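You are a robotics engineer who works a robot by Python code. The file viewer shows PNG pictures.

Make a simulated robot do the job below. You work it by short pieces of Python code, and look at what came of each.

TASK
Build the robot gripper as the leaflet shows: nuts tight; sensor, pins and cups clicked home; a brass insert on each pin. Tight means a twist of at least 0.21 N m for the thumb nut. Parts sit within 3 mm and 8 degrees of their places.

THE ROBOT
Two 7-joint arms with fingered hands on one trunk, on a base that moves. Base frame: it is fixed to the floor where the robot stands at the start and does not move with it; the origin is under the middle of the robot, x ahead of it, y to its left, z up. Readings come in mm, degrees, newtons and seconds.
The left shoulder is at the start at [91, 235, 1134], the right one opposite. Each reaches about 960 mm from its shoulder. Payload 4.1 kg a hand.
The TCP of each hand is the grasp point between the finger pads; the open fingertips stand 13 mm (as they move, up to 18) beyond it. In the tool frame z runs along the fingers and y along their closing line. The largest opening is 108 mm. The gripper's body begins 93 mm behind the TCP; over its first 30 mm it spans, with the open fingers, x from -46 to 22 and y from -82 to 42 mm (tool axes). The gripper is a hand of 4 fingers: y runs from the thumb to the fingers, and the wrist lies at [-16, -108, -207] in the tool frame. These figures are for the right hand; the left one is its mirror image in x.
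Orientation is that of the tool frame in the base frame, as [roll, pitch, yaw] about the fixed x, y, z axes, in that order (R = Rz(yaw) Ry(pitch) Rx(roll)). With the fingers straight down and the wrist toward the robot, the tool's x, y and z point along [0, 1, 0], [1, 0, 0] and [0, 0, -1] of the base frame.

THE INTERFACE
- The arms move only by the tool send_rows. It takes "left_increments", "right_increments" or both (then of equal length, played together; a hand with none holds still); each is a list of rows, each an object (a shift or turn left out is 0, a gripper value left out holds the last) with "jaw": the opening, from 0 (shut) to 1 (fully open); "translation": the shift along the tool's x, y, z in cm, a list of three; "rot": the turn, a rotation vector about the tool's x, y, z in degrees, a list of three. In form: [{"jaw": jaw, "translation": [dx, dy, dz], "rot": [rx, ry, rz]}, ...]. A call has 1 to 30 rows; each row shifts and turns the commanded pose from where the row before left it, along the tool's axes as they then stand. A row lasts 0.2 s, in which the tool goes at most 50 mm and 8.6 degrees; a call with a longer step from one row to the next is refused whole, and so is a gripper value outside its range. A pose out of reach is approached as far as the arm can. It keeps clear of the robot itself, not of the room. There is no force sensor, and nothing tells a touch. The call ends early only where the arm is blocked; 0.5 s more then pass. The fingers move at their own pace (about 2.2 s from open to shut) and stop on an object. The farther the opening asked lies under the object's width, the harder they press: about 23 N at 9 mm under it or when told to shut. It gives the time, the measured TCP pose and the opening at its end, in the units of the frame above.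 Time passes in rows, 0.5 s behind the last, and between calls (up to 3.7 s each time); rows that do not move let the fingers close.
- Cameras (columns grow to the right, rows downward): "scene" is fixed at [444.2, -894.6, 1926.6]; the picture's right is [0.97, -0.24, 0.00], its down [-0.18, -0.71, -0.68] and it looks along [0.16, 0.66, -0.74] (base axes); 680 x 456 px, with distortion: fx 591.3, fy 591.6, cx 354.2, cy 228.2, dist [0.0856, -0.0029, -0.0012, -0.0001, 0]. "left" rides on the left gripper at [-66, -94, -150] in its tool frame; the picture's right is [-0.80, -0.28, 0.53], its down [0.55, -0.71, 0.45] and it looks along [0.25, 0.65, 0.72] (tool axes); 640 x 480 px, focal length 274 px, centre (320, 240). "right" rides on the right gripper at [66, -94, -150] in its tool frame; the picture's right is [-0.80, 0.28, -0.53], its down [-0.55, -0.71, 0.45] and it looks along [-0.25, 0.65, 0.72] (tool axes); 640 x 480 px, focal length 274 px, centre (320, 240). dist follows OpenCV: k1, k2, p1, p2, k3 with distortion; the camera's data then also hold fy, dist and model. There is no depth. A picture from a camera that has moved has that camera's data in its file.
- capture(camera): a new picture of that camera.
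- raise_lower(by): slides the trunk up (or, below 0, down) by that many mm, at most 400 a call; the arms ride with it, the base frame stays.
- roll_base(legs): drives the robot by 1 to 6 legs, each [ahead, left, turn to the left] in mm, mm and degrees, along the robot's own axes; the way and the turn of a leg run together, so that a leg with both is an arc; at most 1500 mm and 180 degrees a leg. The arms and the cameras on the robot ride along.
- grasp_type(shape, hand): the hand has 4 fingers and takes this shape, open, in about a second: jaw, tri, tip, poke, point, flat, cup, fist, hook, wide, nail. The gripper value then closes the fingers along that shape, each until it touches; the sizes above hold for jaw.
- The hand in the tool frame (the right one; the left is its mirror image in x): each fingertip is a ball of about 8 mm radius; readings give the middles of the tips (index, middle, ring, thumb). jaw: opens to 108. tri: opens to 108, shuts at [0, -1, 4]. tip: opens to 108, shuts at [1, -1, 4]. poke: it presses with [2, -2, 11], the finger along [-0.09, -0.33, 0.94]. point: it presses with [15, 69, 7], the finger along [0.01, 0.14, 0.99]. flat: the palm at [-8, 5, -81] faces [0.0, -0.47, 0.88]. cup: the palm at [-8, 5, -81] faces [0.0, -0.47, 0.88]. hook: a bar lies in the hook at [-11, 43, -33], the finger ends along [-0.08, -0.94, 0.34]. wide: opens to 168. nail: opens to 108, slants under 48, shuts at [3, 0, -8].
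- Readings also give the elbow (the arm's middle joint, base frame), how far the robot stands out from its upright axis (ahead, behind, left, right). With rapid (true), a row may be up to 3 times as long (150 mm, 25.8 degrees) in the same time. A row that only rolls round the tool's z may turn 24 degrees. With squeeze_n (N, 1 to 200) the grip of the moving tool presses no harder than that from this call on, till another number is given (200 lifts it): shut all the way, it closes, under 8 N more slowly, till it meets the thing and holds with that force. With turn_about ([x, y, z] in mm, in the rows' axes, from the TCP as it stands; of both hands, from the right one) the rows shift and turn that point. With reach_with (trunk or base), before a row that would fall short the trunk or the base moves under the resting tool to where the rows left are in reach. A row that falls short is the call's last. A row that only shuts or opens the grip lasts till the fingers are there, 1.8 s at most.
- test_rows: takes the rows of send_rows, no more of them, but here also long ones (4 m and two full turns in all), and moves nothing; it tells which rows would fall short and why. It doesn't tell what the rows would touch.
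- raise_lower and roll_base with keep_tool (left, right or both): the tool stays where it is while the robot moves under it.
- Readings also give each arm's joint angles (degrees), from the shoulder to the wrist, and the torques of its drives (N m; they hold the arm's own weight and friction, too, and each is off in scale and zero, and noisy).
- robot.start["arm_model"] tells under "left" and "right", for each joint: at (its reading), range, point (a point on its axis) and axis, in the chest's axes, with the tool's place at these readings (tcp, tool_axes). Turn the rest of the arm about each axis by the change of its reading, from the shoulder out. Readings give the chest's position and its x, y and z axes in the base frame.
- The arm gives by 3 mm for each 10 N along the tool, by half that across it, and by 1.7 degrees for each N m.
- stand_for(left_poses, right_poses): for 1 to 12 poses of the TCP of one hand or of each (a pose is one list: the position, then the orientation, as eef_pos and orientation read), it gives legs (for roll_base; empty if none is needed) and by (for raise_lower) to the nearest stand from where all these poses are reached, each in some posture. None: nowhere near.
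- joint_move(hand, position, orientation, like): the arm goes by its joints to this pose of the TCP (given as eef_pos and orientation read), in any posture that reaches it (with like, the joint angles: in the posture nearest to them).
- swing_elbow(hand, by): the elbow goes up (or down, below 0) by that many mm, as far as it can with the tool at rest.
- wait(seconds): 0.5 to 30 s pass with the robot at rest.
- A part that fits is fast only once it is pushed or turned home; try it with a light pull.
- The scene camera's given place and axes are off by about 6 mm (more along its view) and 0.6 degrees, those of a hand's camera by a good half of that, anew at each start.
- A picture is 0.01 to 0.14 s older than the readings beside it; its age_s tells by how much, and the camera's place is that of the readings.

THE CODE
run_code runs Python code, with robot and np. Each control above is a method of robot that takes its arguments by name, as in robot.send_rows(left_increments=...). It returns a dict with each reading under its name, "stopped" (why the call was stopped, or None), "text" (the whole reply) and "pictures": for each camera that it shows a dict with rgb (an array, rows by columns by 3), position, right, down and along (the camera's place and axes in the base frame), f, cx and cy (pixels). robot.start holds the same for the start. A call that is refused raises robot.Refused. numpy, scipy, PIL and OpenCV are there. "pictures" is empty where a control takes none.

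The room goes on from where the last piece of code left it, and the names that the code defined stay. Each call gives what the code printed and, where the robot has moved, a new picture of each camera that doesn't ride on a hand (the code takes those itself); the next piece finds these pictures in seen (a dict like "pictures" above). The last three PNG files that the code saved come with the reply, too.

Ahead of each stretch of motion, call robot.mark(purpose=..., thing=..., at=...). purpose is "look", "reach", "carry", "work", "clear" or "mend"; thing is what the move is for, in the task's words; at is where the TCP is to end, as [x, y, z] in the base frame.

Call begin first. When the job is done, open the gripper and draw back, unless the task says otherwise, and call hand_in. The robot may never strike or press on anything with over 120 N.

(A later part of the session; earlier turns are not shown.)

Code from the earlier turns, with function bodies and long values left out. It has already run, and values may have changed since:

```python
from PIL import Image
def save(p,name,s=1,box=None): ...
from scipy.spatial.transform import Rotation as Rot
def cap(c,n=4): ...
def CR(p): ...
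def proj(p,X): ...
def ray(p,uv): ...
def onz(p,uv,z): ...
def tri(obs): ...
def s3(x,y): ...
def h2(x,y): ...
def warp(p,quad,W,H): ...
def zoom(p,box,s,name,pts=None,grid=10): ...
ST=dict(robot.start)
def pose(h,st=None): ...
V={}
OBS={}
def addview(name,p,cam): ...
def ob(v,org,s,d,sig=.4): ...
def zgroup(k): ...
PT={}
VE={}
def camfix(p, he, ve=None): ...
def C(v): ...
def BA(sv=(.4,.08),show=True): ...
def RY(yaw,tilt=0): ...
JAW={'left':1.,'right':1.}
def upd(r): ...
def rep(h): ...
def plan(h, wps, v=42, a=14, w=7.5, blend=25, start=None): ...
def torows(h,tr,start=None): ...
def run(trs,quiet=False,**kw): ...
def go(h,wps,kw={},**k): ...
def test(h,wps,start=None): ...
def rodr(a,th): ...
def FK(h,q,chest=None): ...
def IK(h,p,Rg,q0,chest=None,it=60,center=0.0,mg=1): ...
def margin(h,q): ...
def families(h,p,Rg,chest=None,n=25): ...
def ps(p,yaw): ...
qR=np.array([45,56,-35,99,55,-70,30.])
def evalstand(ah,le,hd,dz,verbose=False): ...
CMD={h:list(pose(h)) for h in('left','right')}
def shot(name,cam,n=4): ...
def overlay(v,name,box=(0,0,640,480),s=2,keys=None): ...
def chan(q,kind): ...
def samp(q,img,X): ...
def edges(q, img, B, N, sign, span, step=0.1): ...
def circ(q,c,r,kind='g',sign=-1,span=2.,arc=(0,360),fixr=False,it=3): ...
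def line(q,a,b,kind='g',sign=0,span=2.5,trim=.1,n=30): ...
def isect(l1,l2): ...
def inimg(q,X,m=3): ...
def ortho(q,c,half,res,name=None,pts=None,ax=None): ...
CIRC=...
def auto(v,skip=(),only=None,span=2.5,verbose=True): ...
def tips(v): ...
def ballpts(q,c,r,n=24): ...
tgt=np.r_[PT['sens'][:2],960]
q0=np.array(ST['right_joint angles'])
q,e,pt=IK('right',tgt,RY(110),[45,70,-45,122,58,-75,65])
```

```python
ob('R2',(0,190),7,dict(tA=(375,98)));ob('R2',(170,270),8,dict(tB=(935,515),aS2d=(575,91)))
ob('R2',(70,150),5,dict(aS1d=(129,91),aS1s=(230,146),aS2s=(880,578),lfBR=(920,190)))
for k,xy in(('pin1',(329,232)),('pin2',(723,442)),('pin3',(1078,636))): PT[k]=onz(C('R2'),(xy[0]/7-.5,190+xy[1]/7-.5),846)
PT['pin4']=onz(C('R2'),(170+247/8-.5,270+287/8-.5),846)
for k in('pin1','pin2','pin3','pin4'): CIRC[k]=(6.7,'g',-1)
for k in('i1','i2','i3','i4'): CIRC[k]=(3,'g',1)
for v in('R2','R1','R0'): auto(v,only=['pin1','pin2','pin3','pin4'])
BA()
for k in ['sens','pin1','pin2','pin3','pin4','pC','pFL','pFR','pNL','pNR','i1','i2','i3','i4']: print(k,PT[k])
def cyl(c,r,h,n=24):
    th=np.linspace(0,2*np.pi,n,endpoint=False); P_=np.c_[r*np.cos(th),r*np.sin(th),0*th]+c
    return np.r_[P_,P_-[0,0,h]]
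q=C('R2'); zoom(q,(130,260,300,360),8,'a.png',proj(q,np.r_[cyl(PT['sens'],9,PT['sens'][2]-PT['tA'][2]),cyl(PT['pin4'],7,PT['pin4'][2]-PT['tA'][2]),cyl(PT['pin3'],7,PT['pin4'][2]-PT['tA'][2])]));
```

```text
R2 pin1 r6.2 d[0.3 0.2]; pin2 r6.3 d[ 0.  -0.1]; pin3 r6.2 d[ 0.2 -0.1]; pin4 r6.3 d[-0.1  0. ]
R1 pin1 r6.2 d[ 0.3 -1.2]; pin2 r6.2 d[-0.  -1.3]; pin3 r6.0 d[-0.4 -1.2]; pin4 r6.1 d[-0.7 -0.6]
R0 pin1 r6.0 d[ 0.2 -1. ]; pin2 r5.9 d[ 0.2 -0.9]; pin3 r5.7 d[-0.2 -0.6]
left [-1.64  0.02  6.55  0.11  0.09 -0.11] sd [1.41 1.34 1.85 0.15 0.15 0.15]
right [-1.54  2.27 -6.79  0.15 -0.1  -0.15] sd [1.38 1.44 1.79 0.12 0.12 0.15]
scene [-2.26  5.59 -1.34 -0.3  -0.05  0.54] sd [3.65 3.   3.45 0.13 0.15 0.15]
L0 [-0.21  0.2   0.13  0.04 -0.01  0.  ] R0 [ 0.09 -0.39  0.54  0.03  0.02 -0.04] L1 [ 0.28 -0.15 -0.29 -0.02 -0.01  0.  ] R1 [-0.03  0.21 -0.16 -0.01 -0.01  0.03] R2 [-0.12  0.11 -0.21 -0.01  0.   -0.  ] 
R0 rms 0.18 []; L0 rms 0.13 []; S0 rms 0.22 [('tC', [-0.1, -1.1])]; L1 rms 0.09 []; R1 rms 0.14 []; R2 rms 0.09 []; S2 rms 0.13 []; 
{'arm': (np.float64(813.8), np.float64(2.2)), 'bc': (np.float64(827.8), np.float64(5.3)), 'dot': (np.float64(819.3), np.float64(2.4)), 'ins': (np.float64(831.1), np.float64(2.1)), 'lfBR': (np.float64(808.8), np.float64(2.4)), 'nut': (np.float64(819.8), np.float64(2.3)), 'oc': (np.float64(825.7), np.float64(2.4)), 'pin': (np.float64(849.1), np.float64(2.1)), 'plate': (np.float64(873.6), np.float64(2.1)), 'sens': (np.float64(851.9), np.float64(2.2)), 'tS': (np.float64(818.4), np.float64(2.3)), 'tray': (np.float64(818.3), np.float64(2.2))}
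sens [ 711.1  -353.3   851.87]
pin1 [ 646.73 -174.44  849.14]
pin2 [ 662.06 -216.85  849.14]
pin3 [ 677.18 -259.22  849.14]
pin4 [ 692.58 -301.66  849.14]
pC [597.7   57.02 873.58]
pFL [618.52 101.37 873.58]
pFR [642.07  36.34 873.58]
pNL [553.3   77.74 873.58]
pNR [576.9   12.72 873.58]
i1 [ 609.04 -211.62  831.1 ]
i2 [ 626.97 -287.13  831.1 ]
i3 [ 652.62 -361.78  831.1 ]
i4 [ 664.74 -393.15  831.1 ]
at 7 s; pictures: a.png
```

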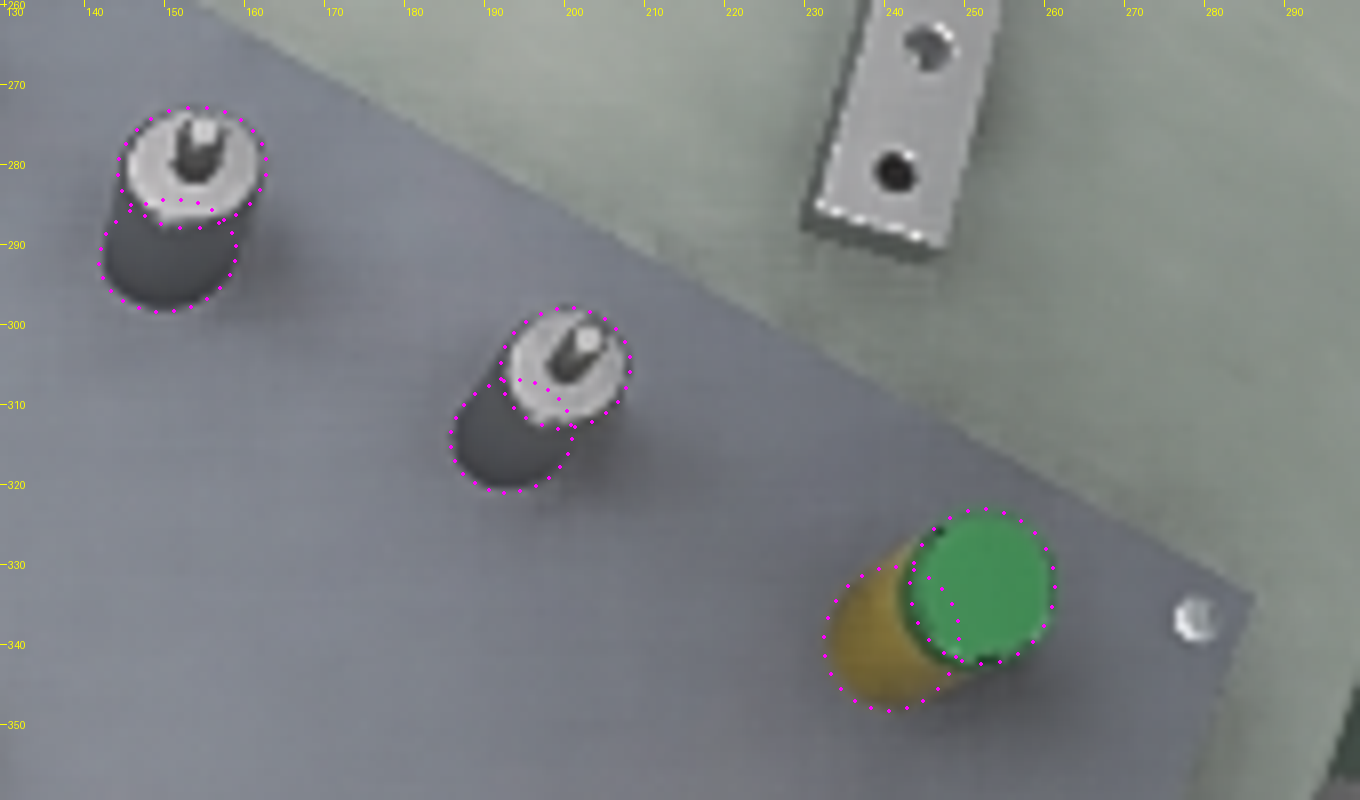

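```python
CMD['right']=[pose('right')[0],RY(110)]
G=np.r_[PT['sens'][:2],PT['tA'][2]+18+3.5]-RY(110)@[-.2,1,0]
print(G)
go('right',[(G+[0,0,30],None,.42)])
print(ST['right_fingertips'],ST['right_joint angles'],ST['right_elbow'],ST['chest position'])
shot('R3','right'); auto('R3',skip=('tS2','tB'))
q=C('R3'); zoom(q,(160,170,420,400),5,'a.png',proj(q,np.concatenate([ballpts(q,c,8) for c in tips('R3')]+[cyl(PT['sens'],9,34)])));
```

```text
[ 710.1  -353.45  839.84]
right t 9.1 pos [ 708.4 -353.3  871.7] ori [179.9, 0.0, 110.0] w 45.5 err [-1.7   0.15  1.86] [ 0.03 -0.09  0.  ]
[[8.9, 30.6, 3.1], [-10.0, 29.5, 4.5], [-27.7, -8.0, -59.7], [-3.4, -31.0, 3.4]] [24.4, 88.8, -37.3, 126.9, 50.0, -54.9, 58.4] [391.8, -669.0, 1115.3] [34.1, -147.7, 1119.7]
R3 sens r8.9 d[-2.  -0.8]; i2 r3.0 d[-1.9 -0.9]; i3 r3.1 d[-1.9 -0.8]; i4 r3.1 d[-1.9 -0.7]; nR1 r2.9 d[-1.8 -1. ]; nR2 r2.9 d[-1.8 -0.8]; pin1 r6.1 d[-1.9 -0.8]; pin2 r6.1 d[-1.9 -0.8]; pin3 r6.1 d[-1.8 -0.8]
at 9 s; pictures: scene, a.png
```

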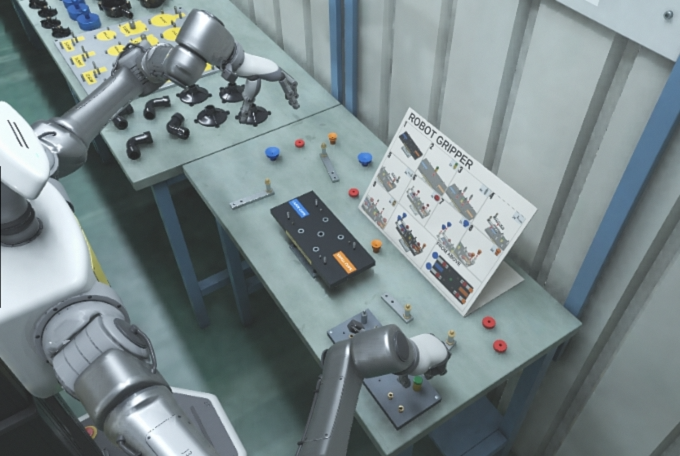

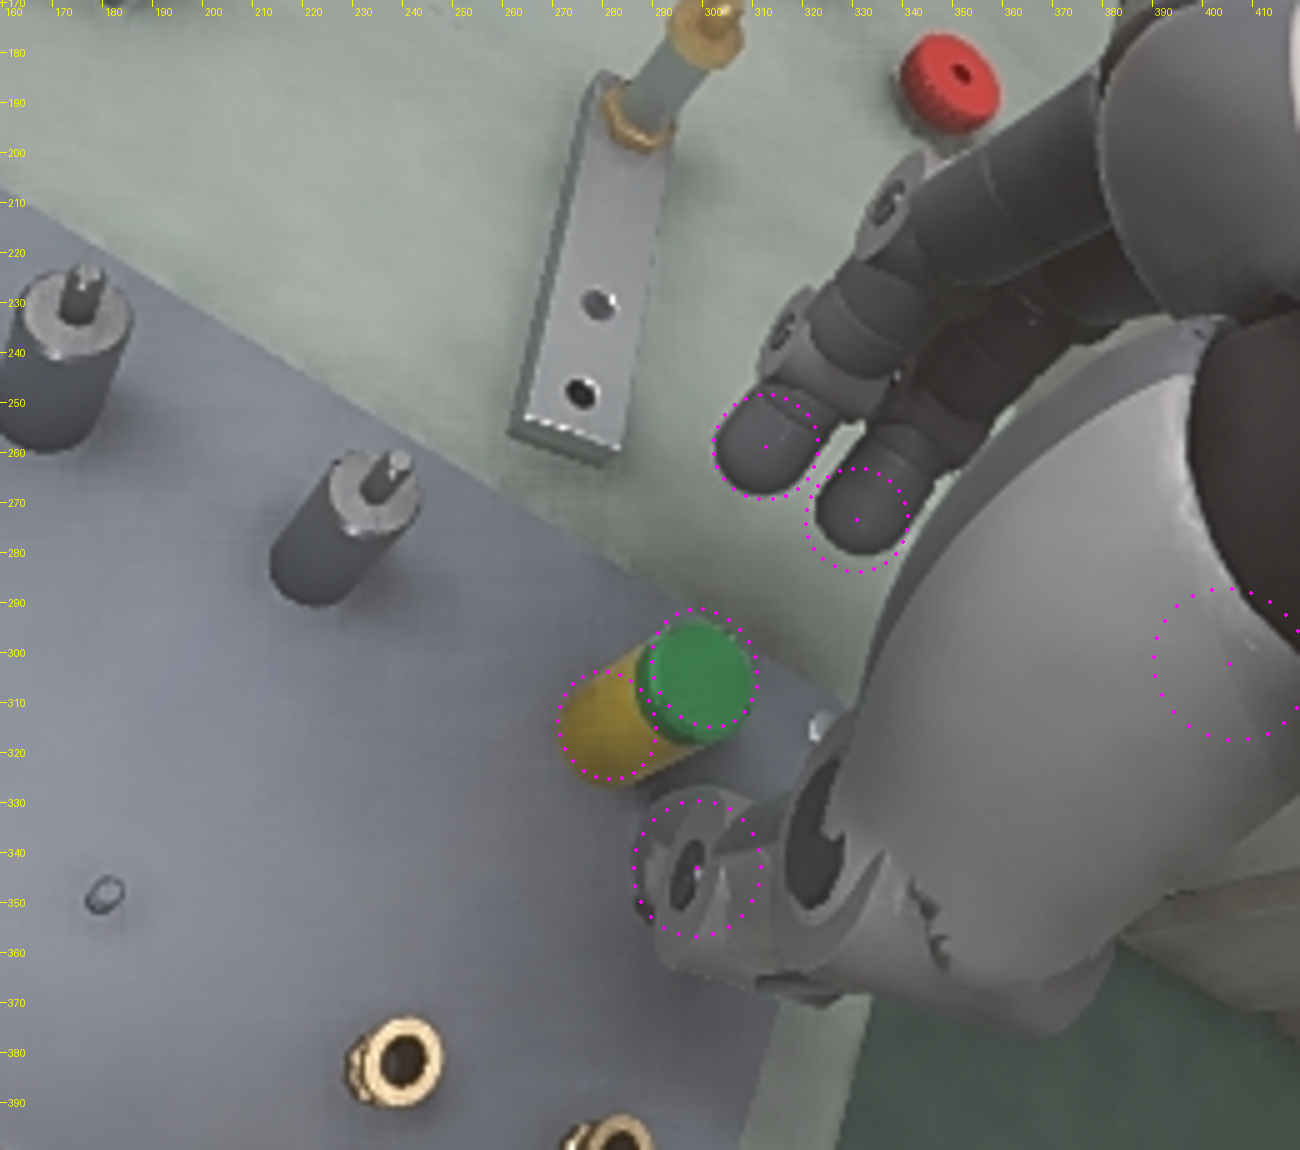

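```python
for v,p in V.items():
    if p['cam']!='scene': print(v,p['Rt'].T@(p['pos0']-p['tcp']),np.degrees(Rot.from_matrix(p['R0']@p['Rt']@(V[v[0]+'0']['R0']@V[v[0]+'0']['Rt']).T).as_rotvec()),p['age_s'])
for i in range(3):
    p=robot.capture(camera='right')['pictures']['right']; print(p['position'],p['along'],p['age_s'])
print(V['R3']['pos0'])
BA(sv=(1.,.12))
```

```text
L0 [ -66.1   -92.96 -150.04] [0. 0. 0.] 0.018
R0 [  67.5   -95.26 -149.63] [0. 0. 0.] 0.049
L1 [ -64.84  -92.72 -150.01] [ 0.08 -0.08  0.01] 0.029
R1 [  65.62  -93.32 -150.92] [ 0.18  0.04 -0.01] 0.027
R2 [  66.77  -93.57 -150.38] [0.01 0.09 0.02] 0.027
R3 [  66.1   -95.4  -149.77] [0.05 0.09 0.05] 0.047
[ 595.9 -323.9 1021.3] [ 0.7  -0.01 -0.72] 0.047
[ 595.9 -323.9 1021.3] [ 0.7  -0.01 -0.72] 0.047
[ 595.9 -323.9 1021.3] [ 0.7  -0.01 -0.72] 0.047
[ 595.9 -323.9 1021.3]
left [-0.78 -0.11  6.61  0.19 -0.06 -0.18] sd [1.79 1.72 1.9  0.18 0.18 0.18]
right [-1.44  2.   -6.66  0.33 -0.   -0.13] sd [1.69 1.69 1.85 0.15 0.14 0.17]
scene [-2.36  5.3  -0.28 -0.24 -0.01  0.42] sd [3.77 3.38 3.7  0.13 0.16 0.17]
L0 [-0.47  0.05 -0.18  0.02 -0.02  0.  ] R0 [ 0.08 -0.98  1.44  0.04  0.06 -0.02] L1 [ 0.49 -0.   -0.88  0.    0.02 -0.  ] R1 [-0.18  0.39  0.13 -0.   -0.01  0.01] R2 [-0.78 -0.1  -0.36 -0.01 -0.   -0.01] R3 [ 0.94  0.5  -0.14  0.    0.01  0.  ] 
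R0 rms 0.16 []; L0 rms 0.12 []; S0 rms 0.21 []; L1 rms 0.08 []; R1 rms 0.14 []; R2 rms 0.09 []; S2 rms 0.13 []; R3 rms 0.04 []; 
{'arm': (np.float64(812.4), np.float64(2.4)), 'bc': (np.float64(826.7), np.float64(5.4)), 'dot': (np.float64(818.6), np.float64(2.6)), 'ins': (np.float64(830.3), np.float64(2.3)), 'lfBR': (np.float64(807.2), np.float64(2.6)), 'nut': (np.float64(818.1), np.float64(2.5)), 'oc': (np.float64(824.4), np.float64(2.6)), 'pin': (np.float64(848.4), np.float64(2.3)), 'plate': (np.float64(872.4), np.float64(2.2)), 'sens': (np.float64(850.9), np.float64(2.3)), 'tS': (np.float64(817.5), np.float64(2.5)), 'tray': (np.float64(817.2), np.float64(2.4))}
at 9 s; pictures: none, as the robot has not moved
```

```python
MOUNT={'left':np.array([-66,-94,-150.]),'right':np.array([66,-94,-150.])}
RM={h:Rot.from_matrix(np.array([p['R0']@p['Rt'] for p in V.values() if p['cam']==h])).mean().as_matrix() for h in MOUNT}
MOUNT={'left':np.array([-65.7,-93.8,-150.]),'right':np.array([66.2,-94.2,-150.1])}
def fuse(p):
    h=p['cam']; U_,_,Vt=np.linalg.svd(CR(p)); Rc=U_@Vt
    t,Rt=pose(h,p['st']); Rt=Rot.from_matrix(np.array([Rt,Rc.T@RM[h]])).mean().as_matrix()
    p['tcp']=(t+p['position']-Rt@MOUNT[h])/2; p['Rt']=Rt; p['pos0']=p['tcp']+Rt@MOUNT[h]; p['R0']=RM[h]@Rt.T
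for p in V.values():
    if p['cam']!='scene': fuse(p)
def shot(name,cam,n=4):
    p=addview(name,cap(cam,n),cam)
    if cam!='scene': fuse(p); p['cmd']=[CMD[cam][0].copy(),CMD[cam][1].copy()]
    return p
CMD['right'][0]=CMD['right'][0]+(tgt-np.array([713.5,-355.2,959.0]))
V['R2']['cmd']=[tgt,RY(110)];V['R3']['cmd']=[CMD['right'][0].copy(),RY(110)]
def true(v):
    p=V[v]; e=VE.get(v,np.zeros(6)); return p['tcp']+e[:3],Rot.from_rotvec(np.radians(e[3:])).as_matrix()@p['Rt']
def tips(v):
    t,Rt=true(v); p=V[v]; return t+np.array(p['st'][p['cam']+'_fingertips'])@Rt.T
SV=(.5,.05)
BA(sv=SV)
for v in('R2','R3'): print(v,true(v)[0]-V[v]['cmd'][0])
print(PT['sens'],PT['pC'])
```

```text
left [-1.69  0.33  6.98  0.12 -0.02 -0.19] sd [1.43 1.38 1.84 0.14 0.14 0.15]
right [-1.23  2.02 -7.16  0.34 -0.07 -0.16] sd [1.37 1.46 1.79 0.11 0.11 0.15]
scene [-2.72  6.66 -0.89 -0.23 -0.05  0.41] sd [3.65 2.76 3.27 0.13 0.15 0.15]
L0 [-0.1  -0.04  0.19  0.   -0.01 -0.  ] R0 [-0.04 -0.26  0.71  0.02  0.   -0.01] L1 [ 0.11  0.01 -0.46  0.    0.01  0.  ] R1 [ 0.17 -0.21 -0.03 -0.02 -0.01 -0.02] R2 [-0.55  0.3  -0.22  0.    0.    0.01] R3 [ 0.43  0.16 -0.19 -0.    0.01  0.01] 
R0 rms 0.17 []; L0 rms 0.12 []; S0 rms 0.21 [('tC', [-0.0, -1.0])]; L1 rms 0.09 []; R1 rms 0.14 []; R2 rms 0.09 []; S2 rms 0.13 []; R3 rms 0.05 []; 
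{'arm': (np.float64(813.5), np.float64(2.1)), 'bc': (np.float64(827.9), np.float64(5.2)), 'dot': (np.float64(819.5), np.float64(2.3)), 'ins': (np.float64(831.3), np.float64(2.0)), 'lfBR': (np.float64(808.3), np.float64(2.2)), 'nut': (np.float64(819.3), np.float64(2.1)), 'oc': (np.float64(825.4), np.float64(2.3)), 'pin': (np.float64(849.3), np.float64(2.0)), 'plate': (np.float64(873.4), np.float64(2.0)), 'sens': (np.float64(851.9), np.float64(2.1)), 'tS': (np.float64(818.5), np.float64(2.2)), 'tray': (np.float64(818.3), np.float64(2.0))}
R2 [ 2.03 -0.41 -1.08]
R3 [ 0.56 -1.05  0.5 ]
[ 709.37 -353.97  851.9 ] [596.75  56.38 873.41]
at 9 s; pictures: none, as the robot has not moved
```

```python
def grip(h,j,**kw):
    r=upd(robot.send_rows(**{h+'_increments':[dict(jaw=j)]},**kw)); JAW[h]=j; print('grip',ST[h+'_width'],ST[h+'_fingertips']); return r
def terr(v): return true(v)[0]-V[v]['cmd'][0]
G=np.r_[PT['sens'][:2],839.8]-RY(110)@[-.2,1,0]
go('right',[(G-terr('R3'),None,.33)])
shot('R4','right'); auto('R4',skip=('tS2','tB','sens'))
grip('right',0); rep('right')
shot('R5','right'); auto('R5',skip=('tS2','tB','sens'))
BA(sv=SV)
for v,nm in(('R4','a.png'),('R5','b.png')):
    q=C(v); print(terr(v),true(v)[1].T@(PT['sens']-true(v)[0])); zoom(q,(260,230,380,350),8,nm,proj(q,np.concatenate([ballpts(q,c,8) for c in tips(v)]+[cyl(PT['sens'],9,34)])));
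```

```text
right t 10.2 pos [ 707.8 -352.9  840.2] ori [179.9, 0.0, 110.0] w 34.3 err [-0.    0.16  0.9 ] [ 0.03 -0.09  0.  ]
R4 i2 r3.1 d[-0.5  0.1]; i3 r3.2 d[-0.6  0.1]; i4 r3.2 d[-0.5  0.2]; nR1 r3.0 d[-0.9  0. ]; nR2 r3.0 d[-0.7  0.1]; pin3 r6.1 d[-0.3  0.2]; pin4 r6.1 d[-0.4  0.2]
grip 11.4 [[10.1, 10.0, 5.0], [-10.0, 13.7, 4.0], [-27.3, -6.9, -60.2], [-1.1, -17.6, 2.6]]
right t 11.7 pos [ 708.  -352.9  840.3] ori [179.9, 0.0, 110.0] w 11.4 err [0.2  0.16 1.  ] [ 0.03 -0.09  0.  ]
R5 i2 r3.1 d[-0.5  0.2]; i3 r3.2 d[-0.5  0.1]; i4 r3.2 d[-0.5  0.1]; nR1 r2.9 d[-0.3  0.3]; nR2 r3.0 d[-0.2  0.1]; pin2 r6.1 d[-0.4  0.4]
left [-1.7   0.45  6.95  0.14 -0.04 -0.21] sd [1.41 1.37 1.83 0.14 0.14 0.15]
right [-1.25  2.15 -7.19  0.37 -0.04 -0.16] sd [1.33 1.45 1.79 0.09 0.1  0.14]
scene [-2.59  6.94 -1.2  -0.22 -0.04  0.39] sd [3.65 2.55 3.14 0.12 0.15 0.15]
L0 [-0.1  -0.06  0.18  0.   -0.01 -0.  ] R0 [-0.04 -0.27  0.73  0.02  0.   -0.01] L1 [ 0.11  0.03 -0.46  0.    0.01  0.  ] R1 [ 0.15 -0.18 -0.05 -0.02 -0.01 -0.02] R2 [-0.74  0.36 -0.21  0.    0.01  0.01] R3 [ 0.17  0.21 -0.12  0.    0.02  0.01] R4 [ 0.18 -0.06  0.13 -0.   -0.01  0.  ] R5 [ 0.28 -0.08 -0.19 -0.01 -0.01 -0.  ] 
R0 rms 0.17 []; L0 rms 0.12 []; S0 rms 0.21 [('tC', [-0.0, -1.0])]; L1 rms 0.09 []; R1 rms 0.14 []; R2 rms 0.09 []; S2 rms 0.13 []; R3 rms 0.05 []; R4 rms 0.05 []; R5 rms 0.02 []; 
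{'arm': (np.float64(813.5), np.float64(1.9)), 'bc': (np.float64(827.7), np.float64(5.1)), 'dot': (np.float64(819.6), np.float64(2.2)), 'ins': (np.float64(831.4), np.float64(1.9)), 'lfBR': (np.float64(808.2), np.float64(2.1)), 'nut': (np.float64(819.1), np.float64(2.0)), 'oc': (np.float64(825.4), np.float64(2.2)), 'pin': (np.float64(849.6), np.float64(1.9)), 'plate': (np.float64(873.4), np.float64(1.9)), 'sens': (np.float64(852.0), np.float64(2.0)), 'tS': (np.float64(818.6), np.float64(2.1)), 'tray': (np.float64(818.3), np.float64(1.9))}
[ 0.38 -0.53  1.01] [ -0.6    0.76 -11.64]
[ 0.68 -0.57  0.85] [ -0.46   0.49 -11.8 ]
at 12 s; pictures: scene, a.png, b.png
```

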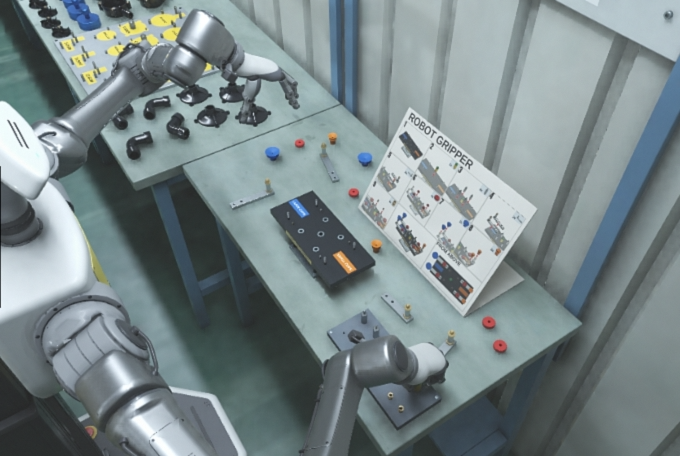

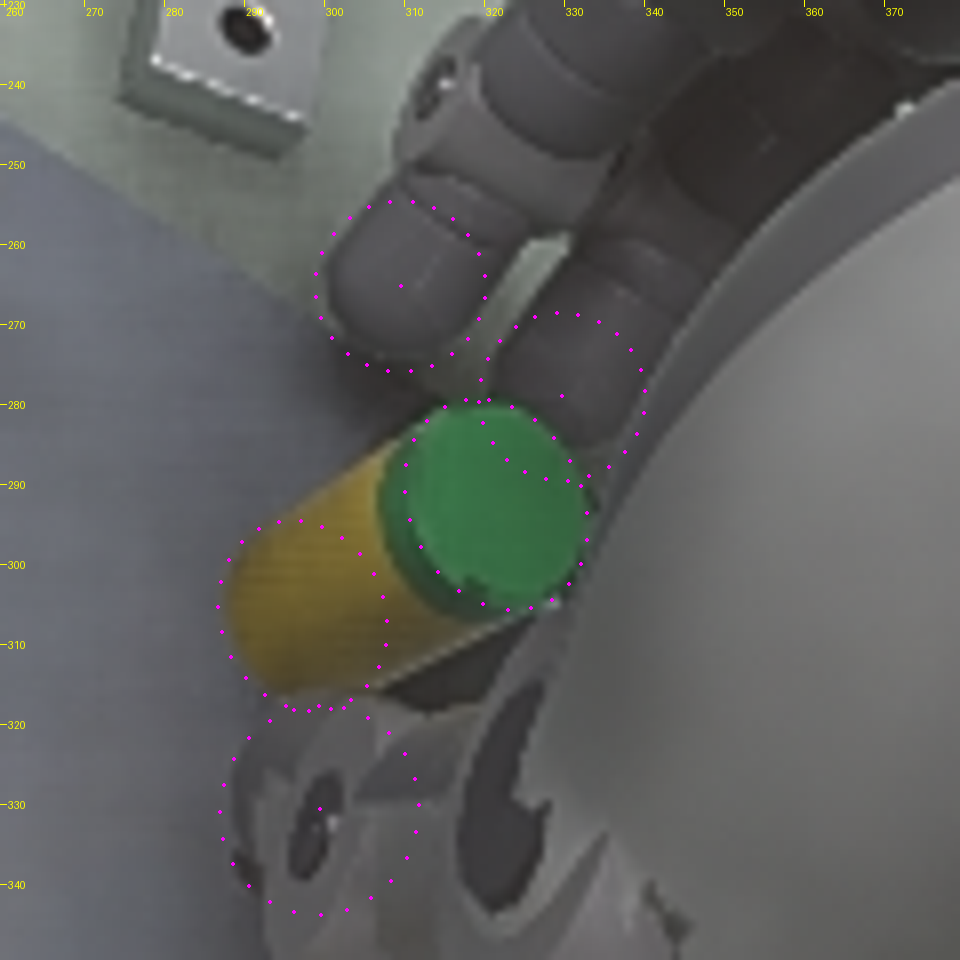

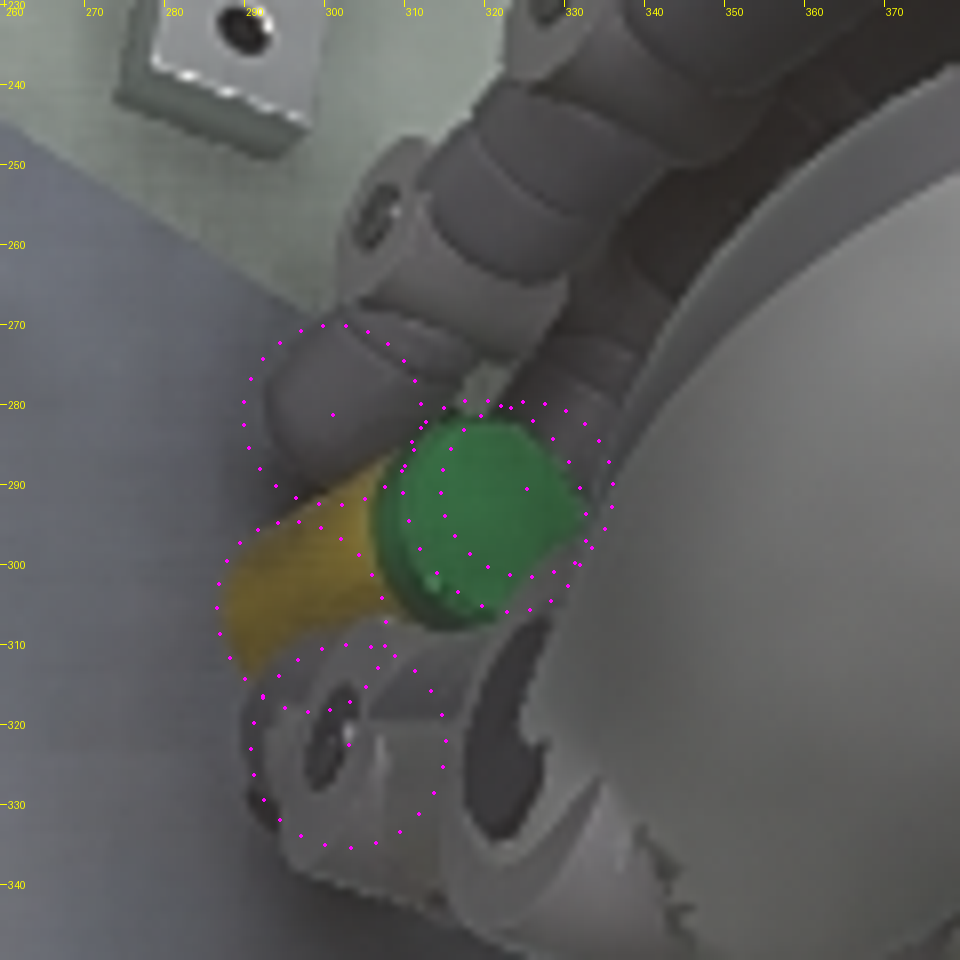

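```python
def circum(h='right',st=None):
    T=np.array((st or ST)[h+'_fingertips'])[[0,1,3],:2]; c=np.linalg.solve(2*(T[1:]-T[0]),(T[1:]**2).sum(1)-(T[0]**2).sum()); return c,np.linalg.norm(T[0]-c)
print(circum())
for k in list(OBS):
    pass
CIRC.pop('sens')
off=np.array([-.5,-.5,0])
H=np.r_[PT['pC'][:2],912]-RY(110)@off-terr('R5')
robot.mark(purpose='carry',thing='sensor',at=[597,56,895])
c=CMD['right'][0]
tr=plan('right',[(c+[0,0,55],),(c*.65+H*.35+[0,0,75],),(H+[0,0,45],),(H,)],a=9,blend=30)
print(np.array([t[0] for t in tr]).round())
run({'right':tr}); print(circum(),ST['right_joint angles'])
shot('R6','right'); shot('L6','left'); overlay('R6','a.png');save(V['L6'],'b.png',2)
```

```text
(array([-2.32, -1.03]), np.float64(16.61301705789808))
[[ 708. -353.  848.]
 [ 708. -353.  865.]
 [ 707. -348.  887.]
 [ 700. -325.  903.]
 [ 690. -288.  915.]
 [ 680. -252.  926.]
 [ 670. -215.  937.]
 [ 660. -177.  941.]
 [ 649. -138.  944.]
 [ 639. -100.  946.]
 [ 629.  -62.  949.]
 [ 618.  -23.  951.]
 [ 608.   14.  953.]
 [ 600.   44.  954.]
 [ 597.   56.  943.]
 [ 596.   58.  927.]
 [ 596.   58.  916.]
 [ 596.   58.  911.]]
right t 16.5 pos [596.4  57.6 911.5] ori [179.9, 0.0, 110.0] w 10.3 err [0.18 0.04 0.35] [ 0.03 -0.09  0.  ]
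(array([-1.68,  0.39]), np.float64(13.973085863305474)) [69.2, 33.7, -65.5, 120.6, 40.8, -100.9, 90.6]
at 16 s; pictures: scene, a.png, b.png
```

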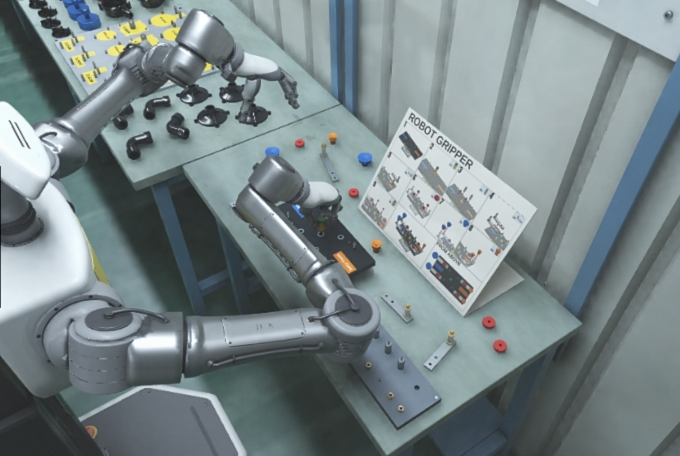

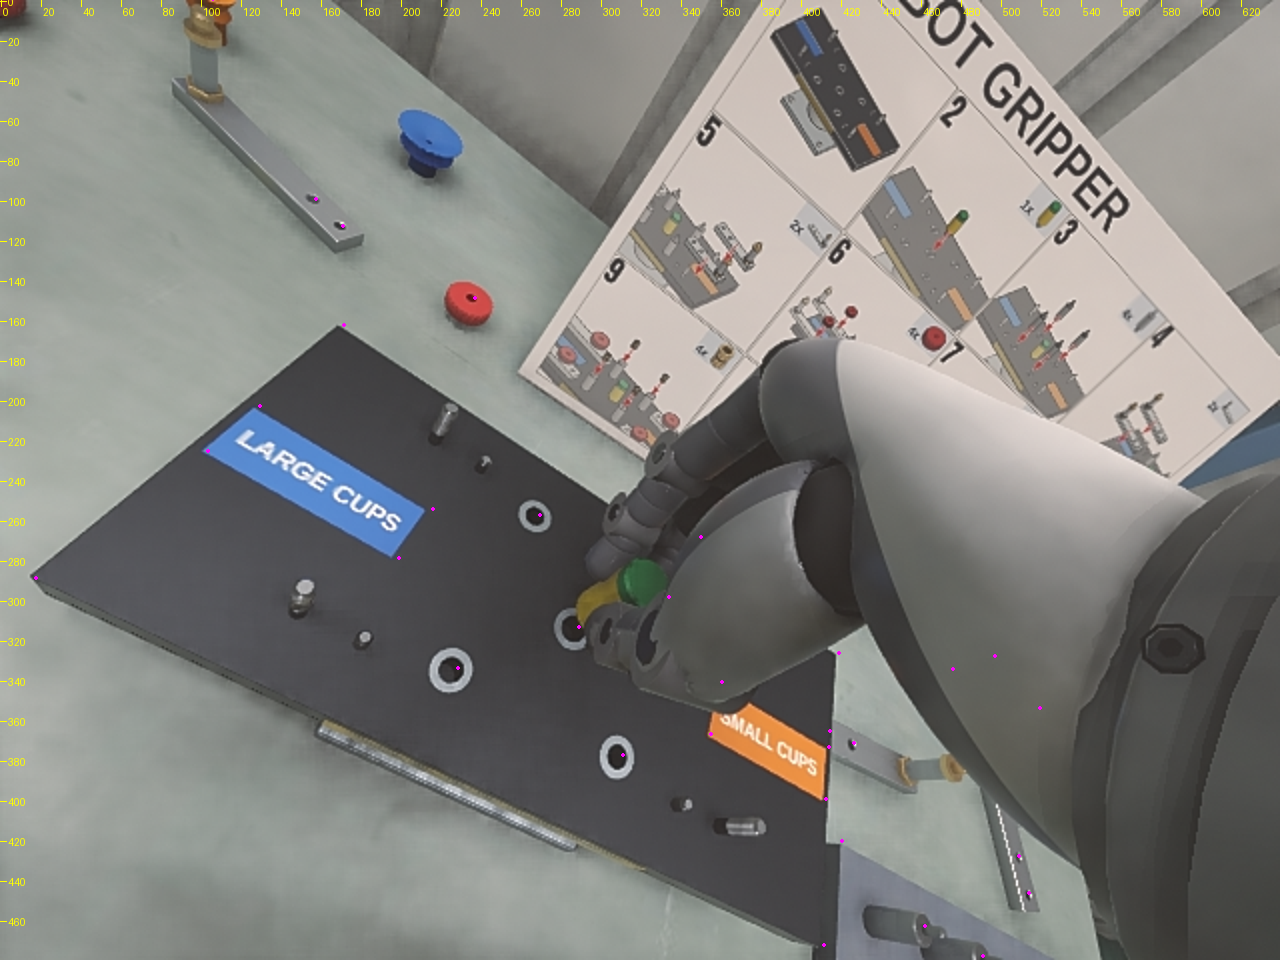

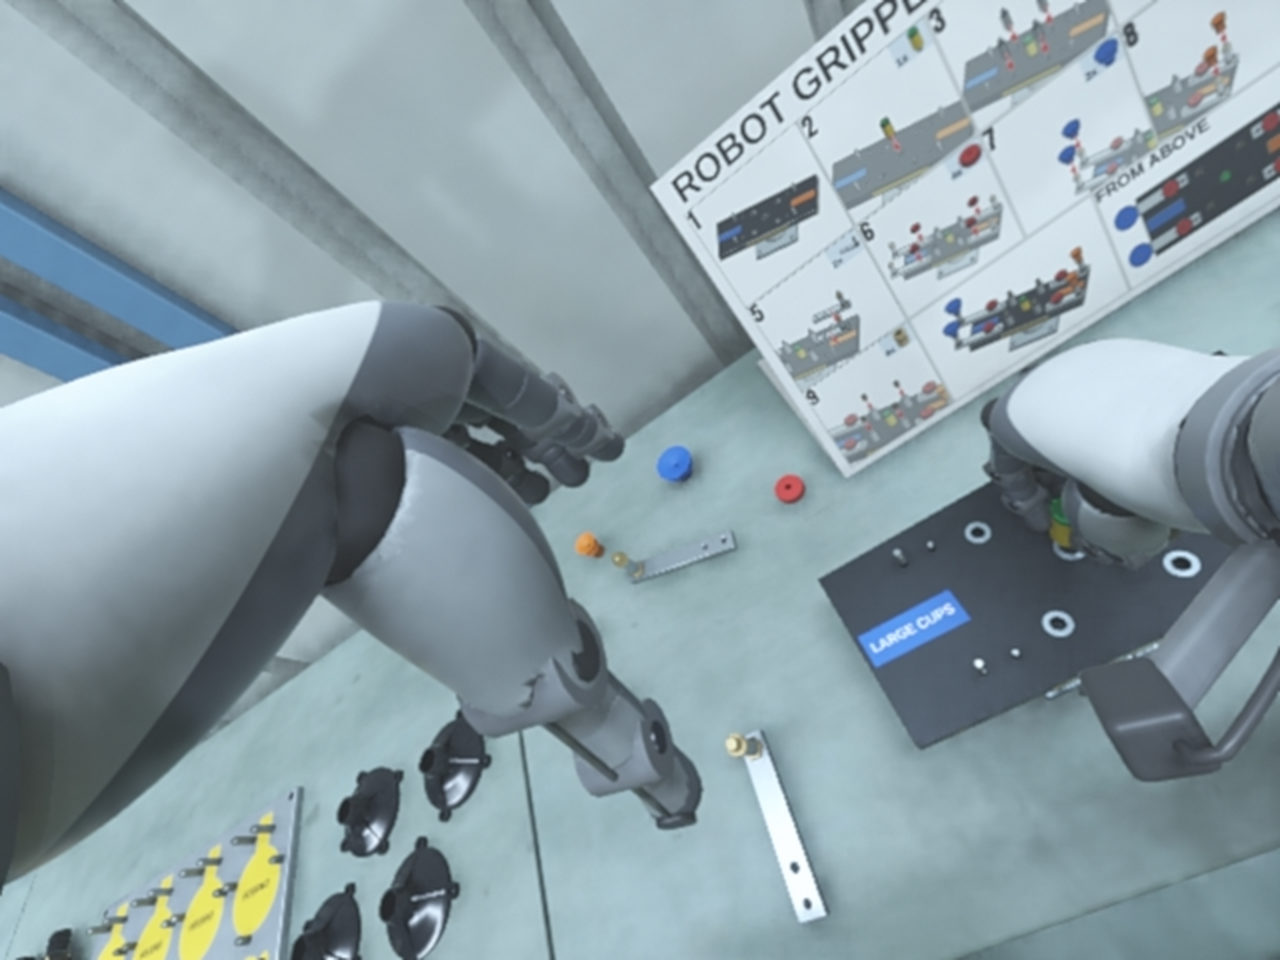

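```python
print(ST['right_fingertips'])
auto('R6',only=['pFL','pNL','pNR','nL1','pbFI','pbFO','pbNO','pbNI','pcFL','pcNL','poNO','pcNR'],span=4)
auto('L6',only=['pFL','pNL','pNR','nL1','pbFI','pbFO','pbNO','pbNI','pcFL','pcNL'])
BA(sv=SV)
auto('R6',only=['pFL','pNL','pNR','nL1','pbFI','pbFO','pbNO','pbNI','pcFL','pcNL','poNO','pcNR'])
print(terr('R6'))
shot('S6','scene',8)
zoom(C('R6'),(265,255,345,335),12,'a.png',proj(C('R6'),PT['pC']));zoom(C('L6'),(490,230,570,310),12,'b.png');zoom(C('S6'),(295,195,355,255),16,'c.png');
```

```text
[[9.9, 8.2, 3.8], [-9.3, 12.1, 4.3], [-26.9, -4.9, -70.7], [0.6, -13.4, 3.0]]
R6 pFL r7.2 d[-2.2  1.1]; pNL r7.2 d[-2.   1.2]; pNR r7.2 d[-2.1  1.2]; nL1 r2.8 d[-2.   0.8]; poNO d[-2.   1.2]; pbFI d[-2.4  1.3]; pbFO d[-2.   0.4]; pbNO d[-1.5  0.7]; pbNI d[-2.   1.5]; pcFL d[-1.8  1. ]; pcNL d[-2.7  0.4]
L6 pFL r7.5 d[1.5 0.2]; pNL r7.5 d[1.4 0.2]; pNR r7.5 d[1.3 0. ]; nL1 r3.1 d[1.9 0.3]; pbFI d[1.3 0.1]; pbFO d[1.4 0.3]; pbNO d[1.1 0.4]; pbNI d[1.2 0.4]; pcFL d[1.4 0.4]
left [-0.71  0.01  7.02  0.26  0.01 -0.08] sd [1.26 1.25 1.77 0.09 0.11 0.09]
right [-1.78  3.34 -7.12  0.3   0.09 -0.02] sd [1.14 1.16 1.74 0.07 0.07 0.07]
scene [-0.2   5.49 -0.46 -0.24  0.07  0.53] sd [2.98 2.11 3.02 0.11 0.12 0.1 ]
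L0 [ 0.12 -0.12  0.38 -0.01 -0.03 -0.  ] R0 [-0.23 -0.33  0.97  0.01 -0.    0.  ] L1 [ 0.39  0.13 -0.29  0.   -0.01  0.01] R1 [-0.02 -0.25  0.18 -0.01 -0.01 -0.02] R2 [-0.66  0.48 -0.24  0.    0.    0.01] R3 [ 0.16  0.33 -0.27  0.    0.02  0.01] R4 [ 0.15  0.07 -0.05 -0.   -0.01  0.01] R5 [ 0.24  0.04 -0.38 -0.01 -0.    0.  ] R6 [ 0.38 -0.31  0.07  0.    0.01 -0.01] L6 [-0.53 -0.08 -0.37  0.    0.04 -0.01] 
R0 rms 0.17 []; L0 rms 0.19 []; S0 rms 0.22 [('tC', [-0.0, -1.0])]; L1 rms 0.11 []; R1 rms 0.14 []; R2 rms 0.09 []; S2 rms 0.14 []; R3 rms 0.05 []; R4 rms 0.04 []; R5 rms 0.03 []; R6 rms 0.22 []; L6 rms 0.12 []; 
{'arm': (np.float64(812.6), np.float64(1.9)), 'bc': (np.float64(826.4), np.float64(5.1)), 'dot': (np.float64(818.9), np.float64(2.1)), 'ins': (np.float64(830.8), np.float64(1.8)), 'lfBR': (np.float64(807.3), np.float64(2.0)), 'nut': (np.float64(818.2), np.float64(1.9)), 'oc': (np.float64(824.3), np.float64(2.1)), 'pin': (np.float64(849.0), np.float64(1.8)), 'plate': (np.float64(872.4), np.float64(1.8)), 'sens': (np.float64(851.3), np.float64(1.9)), 'tS': (np.float64(817.9), np.float64(2.0)), 'tray': (np.float64(817.5), np.float64(1.9))}
R6 pFL r7.2 d[-0.  0.]; pNL r7.2 d[0. 0.]; pNR r7.2 d[-0.  0.]; nL1 r2.8 d[-0. -0.]; poNO d[ 0.1 -0.1]; pbFI d[-0.1  0.1]; pbFO d[ 0.  -0.2]; pbNO d[0.2 0. ]; pbNI d[0.1 0.3]; pcFL d[0.2 0.1]; pcNL d[-0.2 -0.2]
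[ 0.54 -0.03 -0.13]
at 16 s; pictures: a.png, b.png, c.png
```

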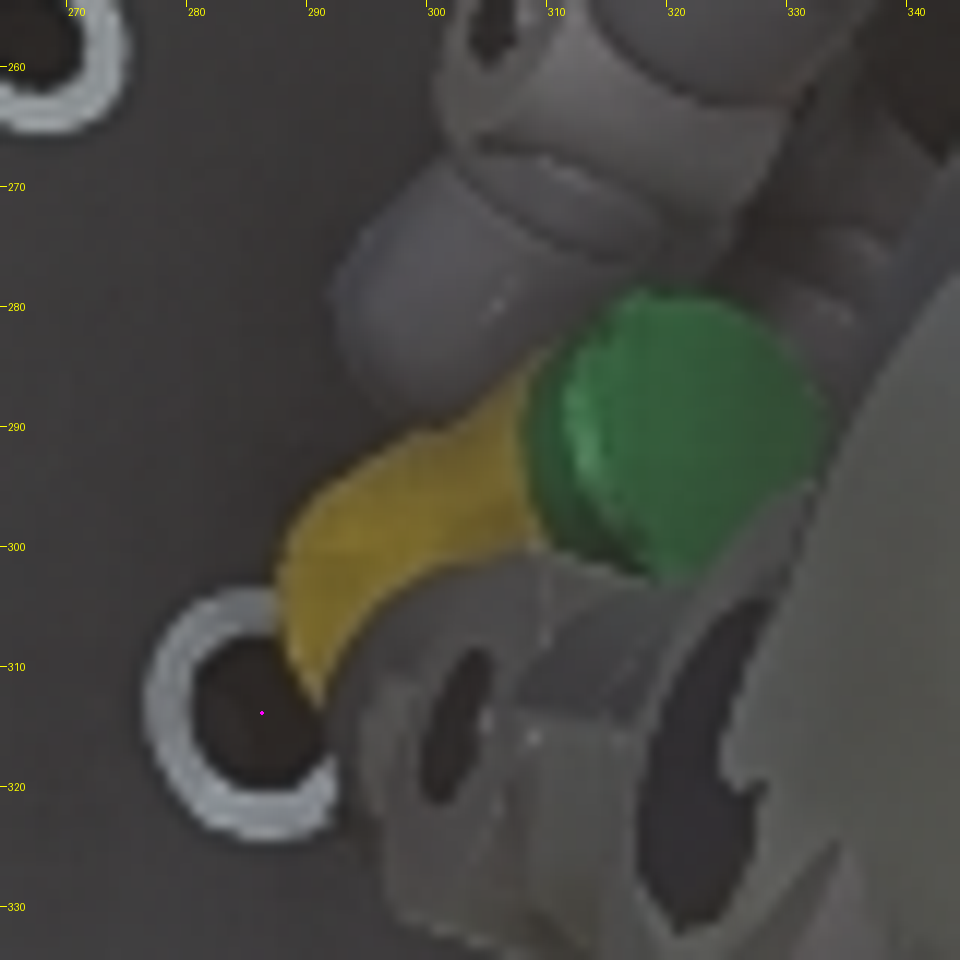

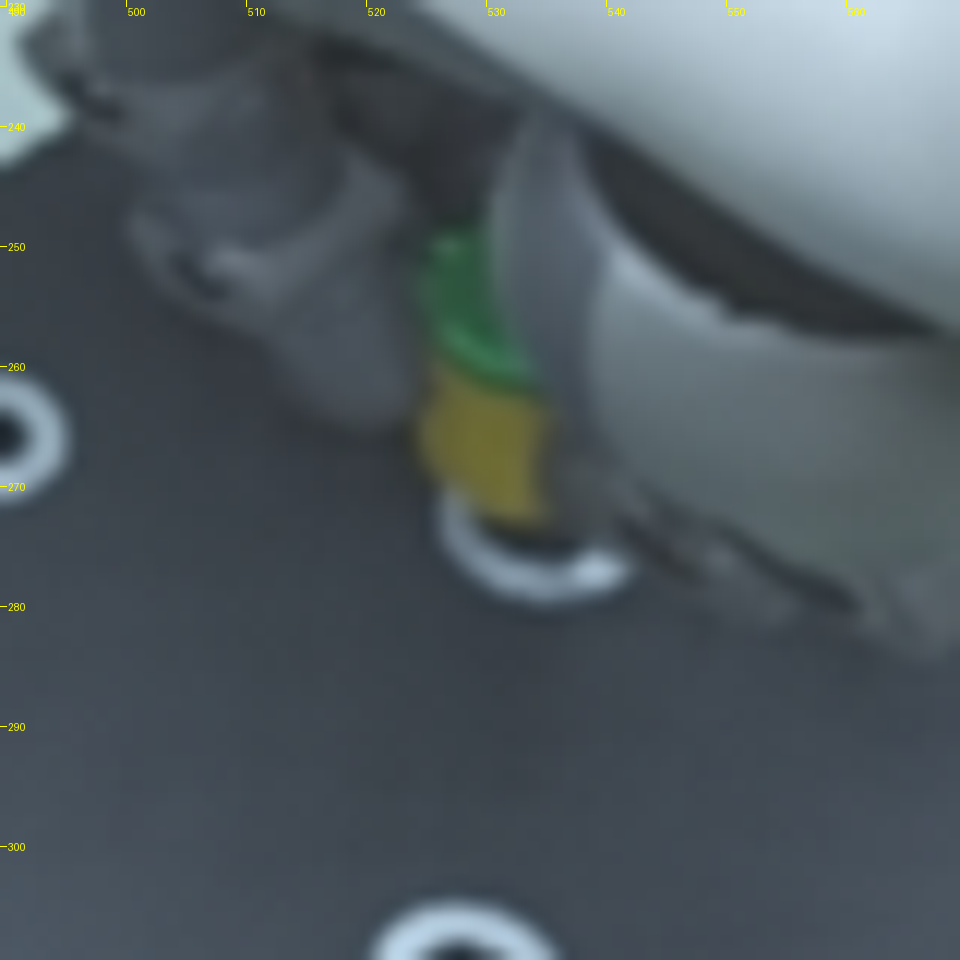

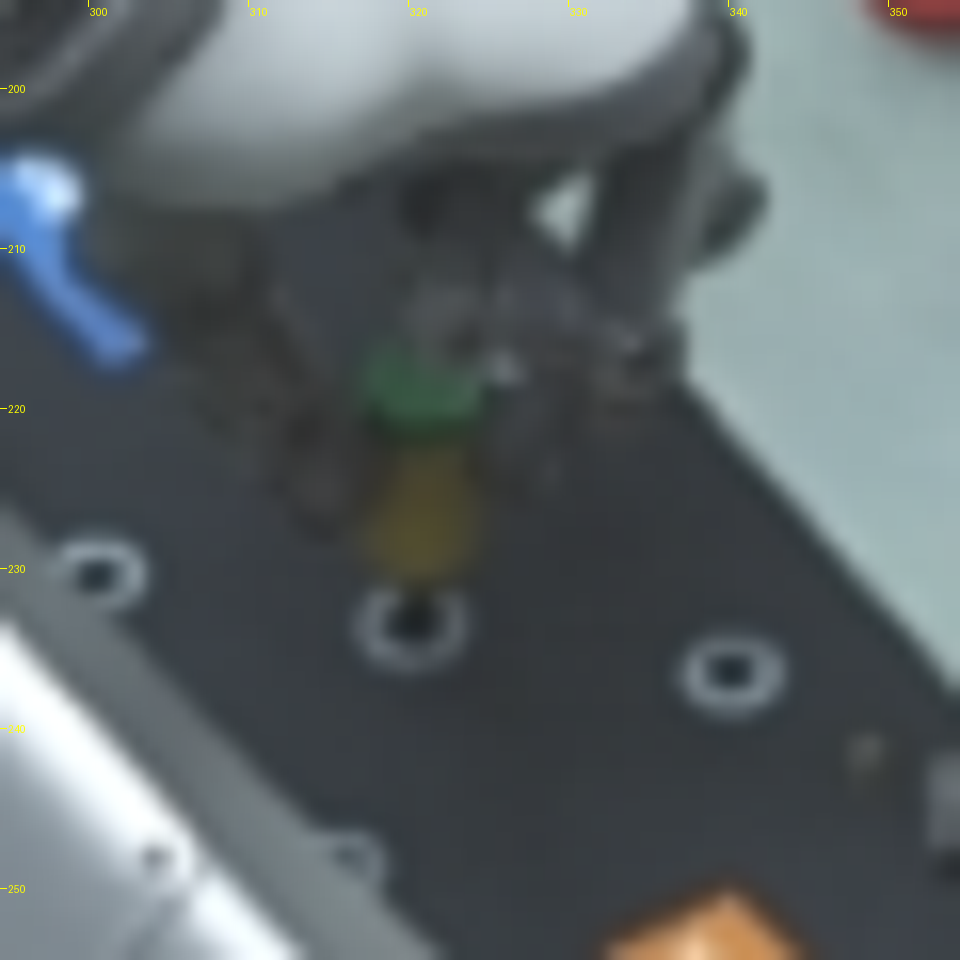

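```python
def camang(q,c): d=q['position']-c; return np.degrees(np.arctan2(d[1],d[0]))
zt=PT['tA'][2]
res={}
for v in('R3','R4','R5','R6'):
    q=C(v); t,Rt=true(v)
    if v=='R6': c=t+Rt@(true('R5')[1].T@(PT['sens']-true('R5')[0]))
    else: c=PT['sens'].copy()
    a=camang(q,c); b=c.copy(); b[2]-=PT['sens'][2]-zt
    fb=circ(q,b,8.3,'or',-1,arc=(a-85,a+15),fixr=True); fb2=circ(q,b,8.3,'or',-1,arc=(a-85,a+(80 if v in('R3','R4') else 15)))
    ft=circ(q,c,8.9,'green',-1,arc=(a-230,a-90),fixr=True)
    fg=circ(q,c-[0,0,5.5],8.9,'red',1,arc=(a-70,a+30),fixr=True)
    print(v,round(a),'bot',fb[0]-b,round(fb[2],2),fb2[0]-b,round(fb2[1],2),'top',ft[0]-c,round(ft[2],2),'capbot',fg[0]-c,round(fg[2],2))
    res[v]=(fb[0],ft[0],fg[0])
print(res['R6'],PT['pC'])
q=C('R6');ims=[zoom(C(v),(275,265,345,335),9,None,proj(C(v),np.r_[cyl(res[v][0],8.3,0),cyl(res[v][1],8.9,0),cyl(res[v][2],8.9,0)])) for v in('R4','R6')]
def cat(ims,name,cols=None):
    cols=cols or len(ims); w=max(i.width for i in ims);h=max(i.height for i in ims); o=Image.new('RGB',(w*cols,h*(-(-len(ims)//cols))))
    for k,i in enumerate(ims): o.paste(i,(w*(k%cols),h*(k//cols)))
    o.save(name)
cat(ims,'a.png')
```

```text
R3 165 bot [0.18 0.14 0.  ] 0.04 [ 0.43 -0.22  0.  ] 8.7 top [ 0.09 -0.15  0.  ] 0.04 capbot [ 0.59 -0.67 -5.5 ] 0.1
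R4 165 bot [0.19 0.09 0.  ] 0.04 [-0.36  0.58  0.  ] 7.67 top [ 0.19 -0.16  0.  ] 0.09 capbot [ 0.65 -0.43 -5.5 ] 0.08
R5 165 bot [-0.41 -0.13  0.  ] 0.03 [-0.15 -0.45  0.  ] 8.67 top [-1.13 -0.85  0.  ] 0.07 capbot [-0.99 -1.08 -5.5 ] 0.06
R6 165 bot [0.54 0.53 0.  ] 0.1 [ 1.53 -0.84  0.  ] 9.85 top [ 1.41 -0.07  0.  ] 0.11 capbot [ 2.06 -0.71 -5.5 ] 0.12
(array([599.36,  58.06, 888.53]), array([600.23,  57.46, 922.36]), array([600.88,  56.82, 916.86])) [596.57  57.34 872.41]
at 16 s; pictures: a.png
```

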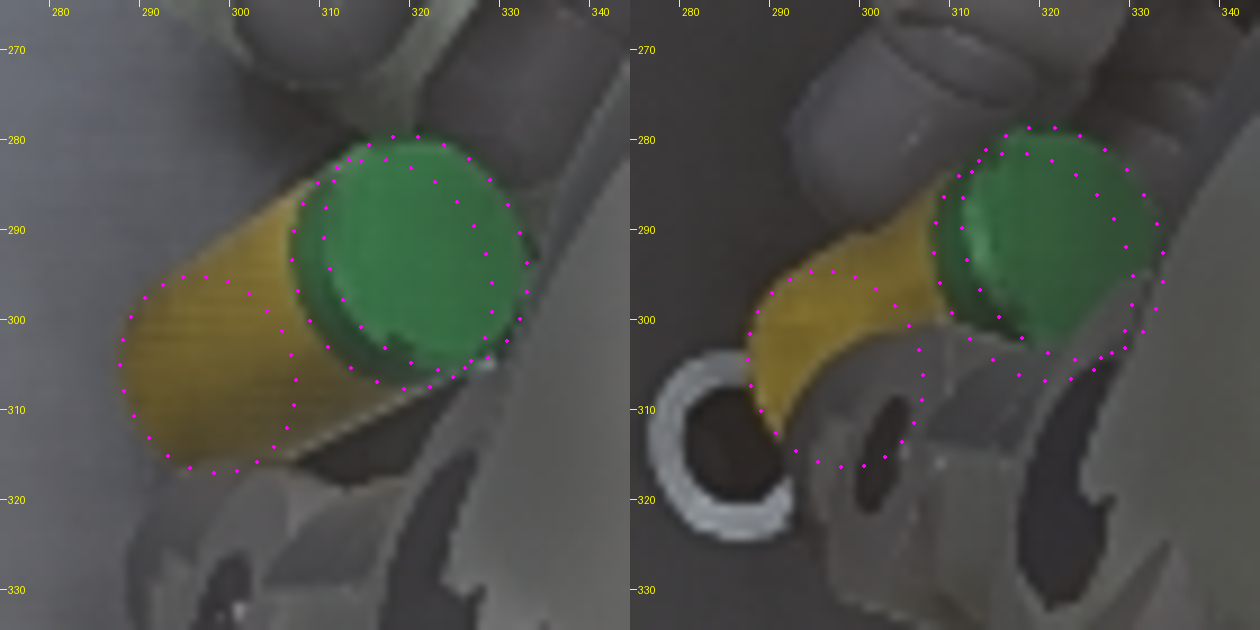

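```python
b=res['R6'][0]-[.19,.1,0]; t_=res['R6'][1]-[.15,-.15,0]
pts=np.r_[cyl(b,8.3,0),cyl(t_,8.9,0),cyl(PT['pC'],8.3,0)]
cat([zoom(C('L6'),(510,240,555,285),14,None,proj(C('L6'),pts)),zoom(C('S6'),(305,210,335,240),21,None,proj(C('S6'),pts))],'a.png')
q=C('R6'); print(circ(q,PT['pC'],5,'g',1,arc=(60,260)),circ(q,PT['pNL'],4,'g',1))
a=np.clip((q['rgb'].astype(float)/255)**.6*330,0,255).astype(np.uint8); q2=dict(q);q2['rgb']=a; zoom(q2,(270,290,310,330),20,'b.png');
```

```text
(array([596.52,  57.36, 872.41]), np.float64(5.250794282599795), 0.05282021690945271, np.float64(1.0)) (array([552.16,  78.09, 872.41]), np.float64(4.255489583925363), 0.06089920340592769, np.float64(1.0))
at 16 s; pictures: a.png, b.png
```

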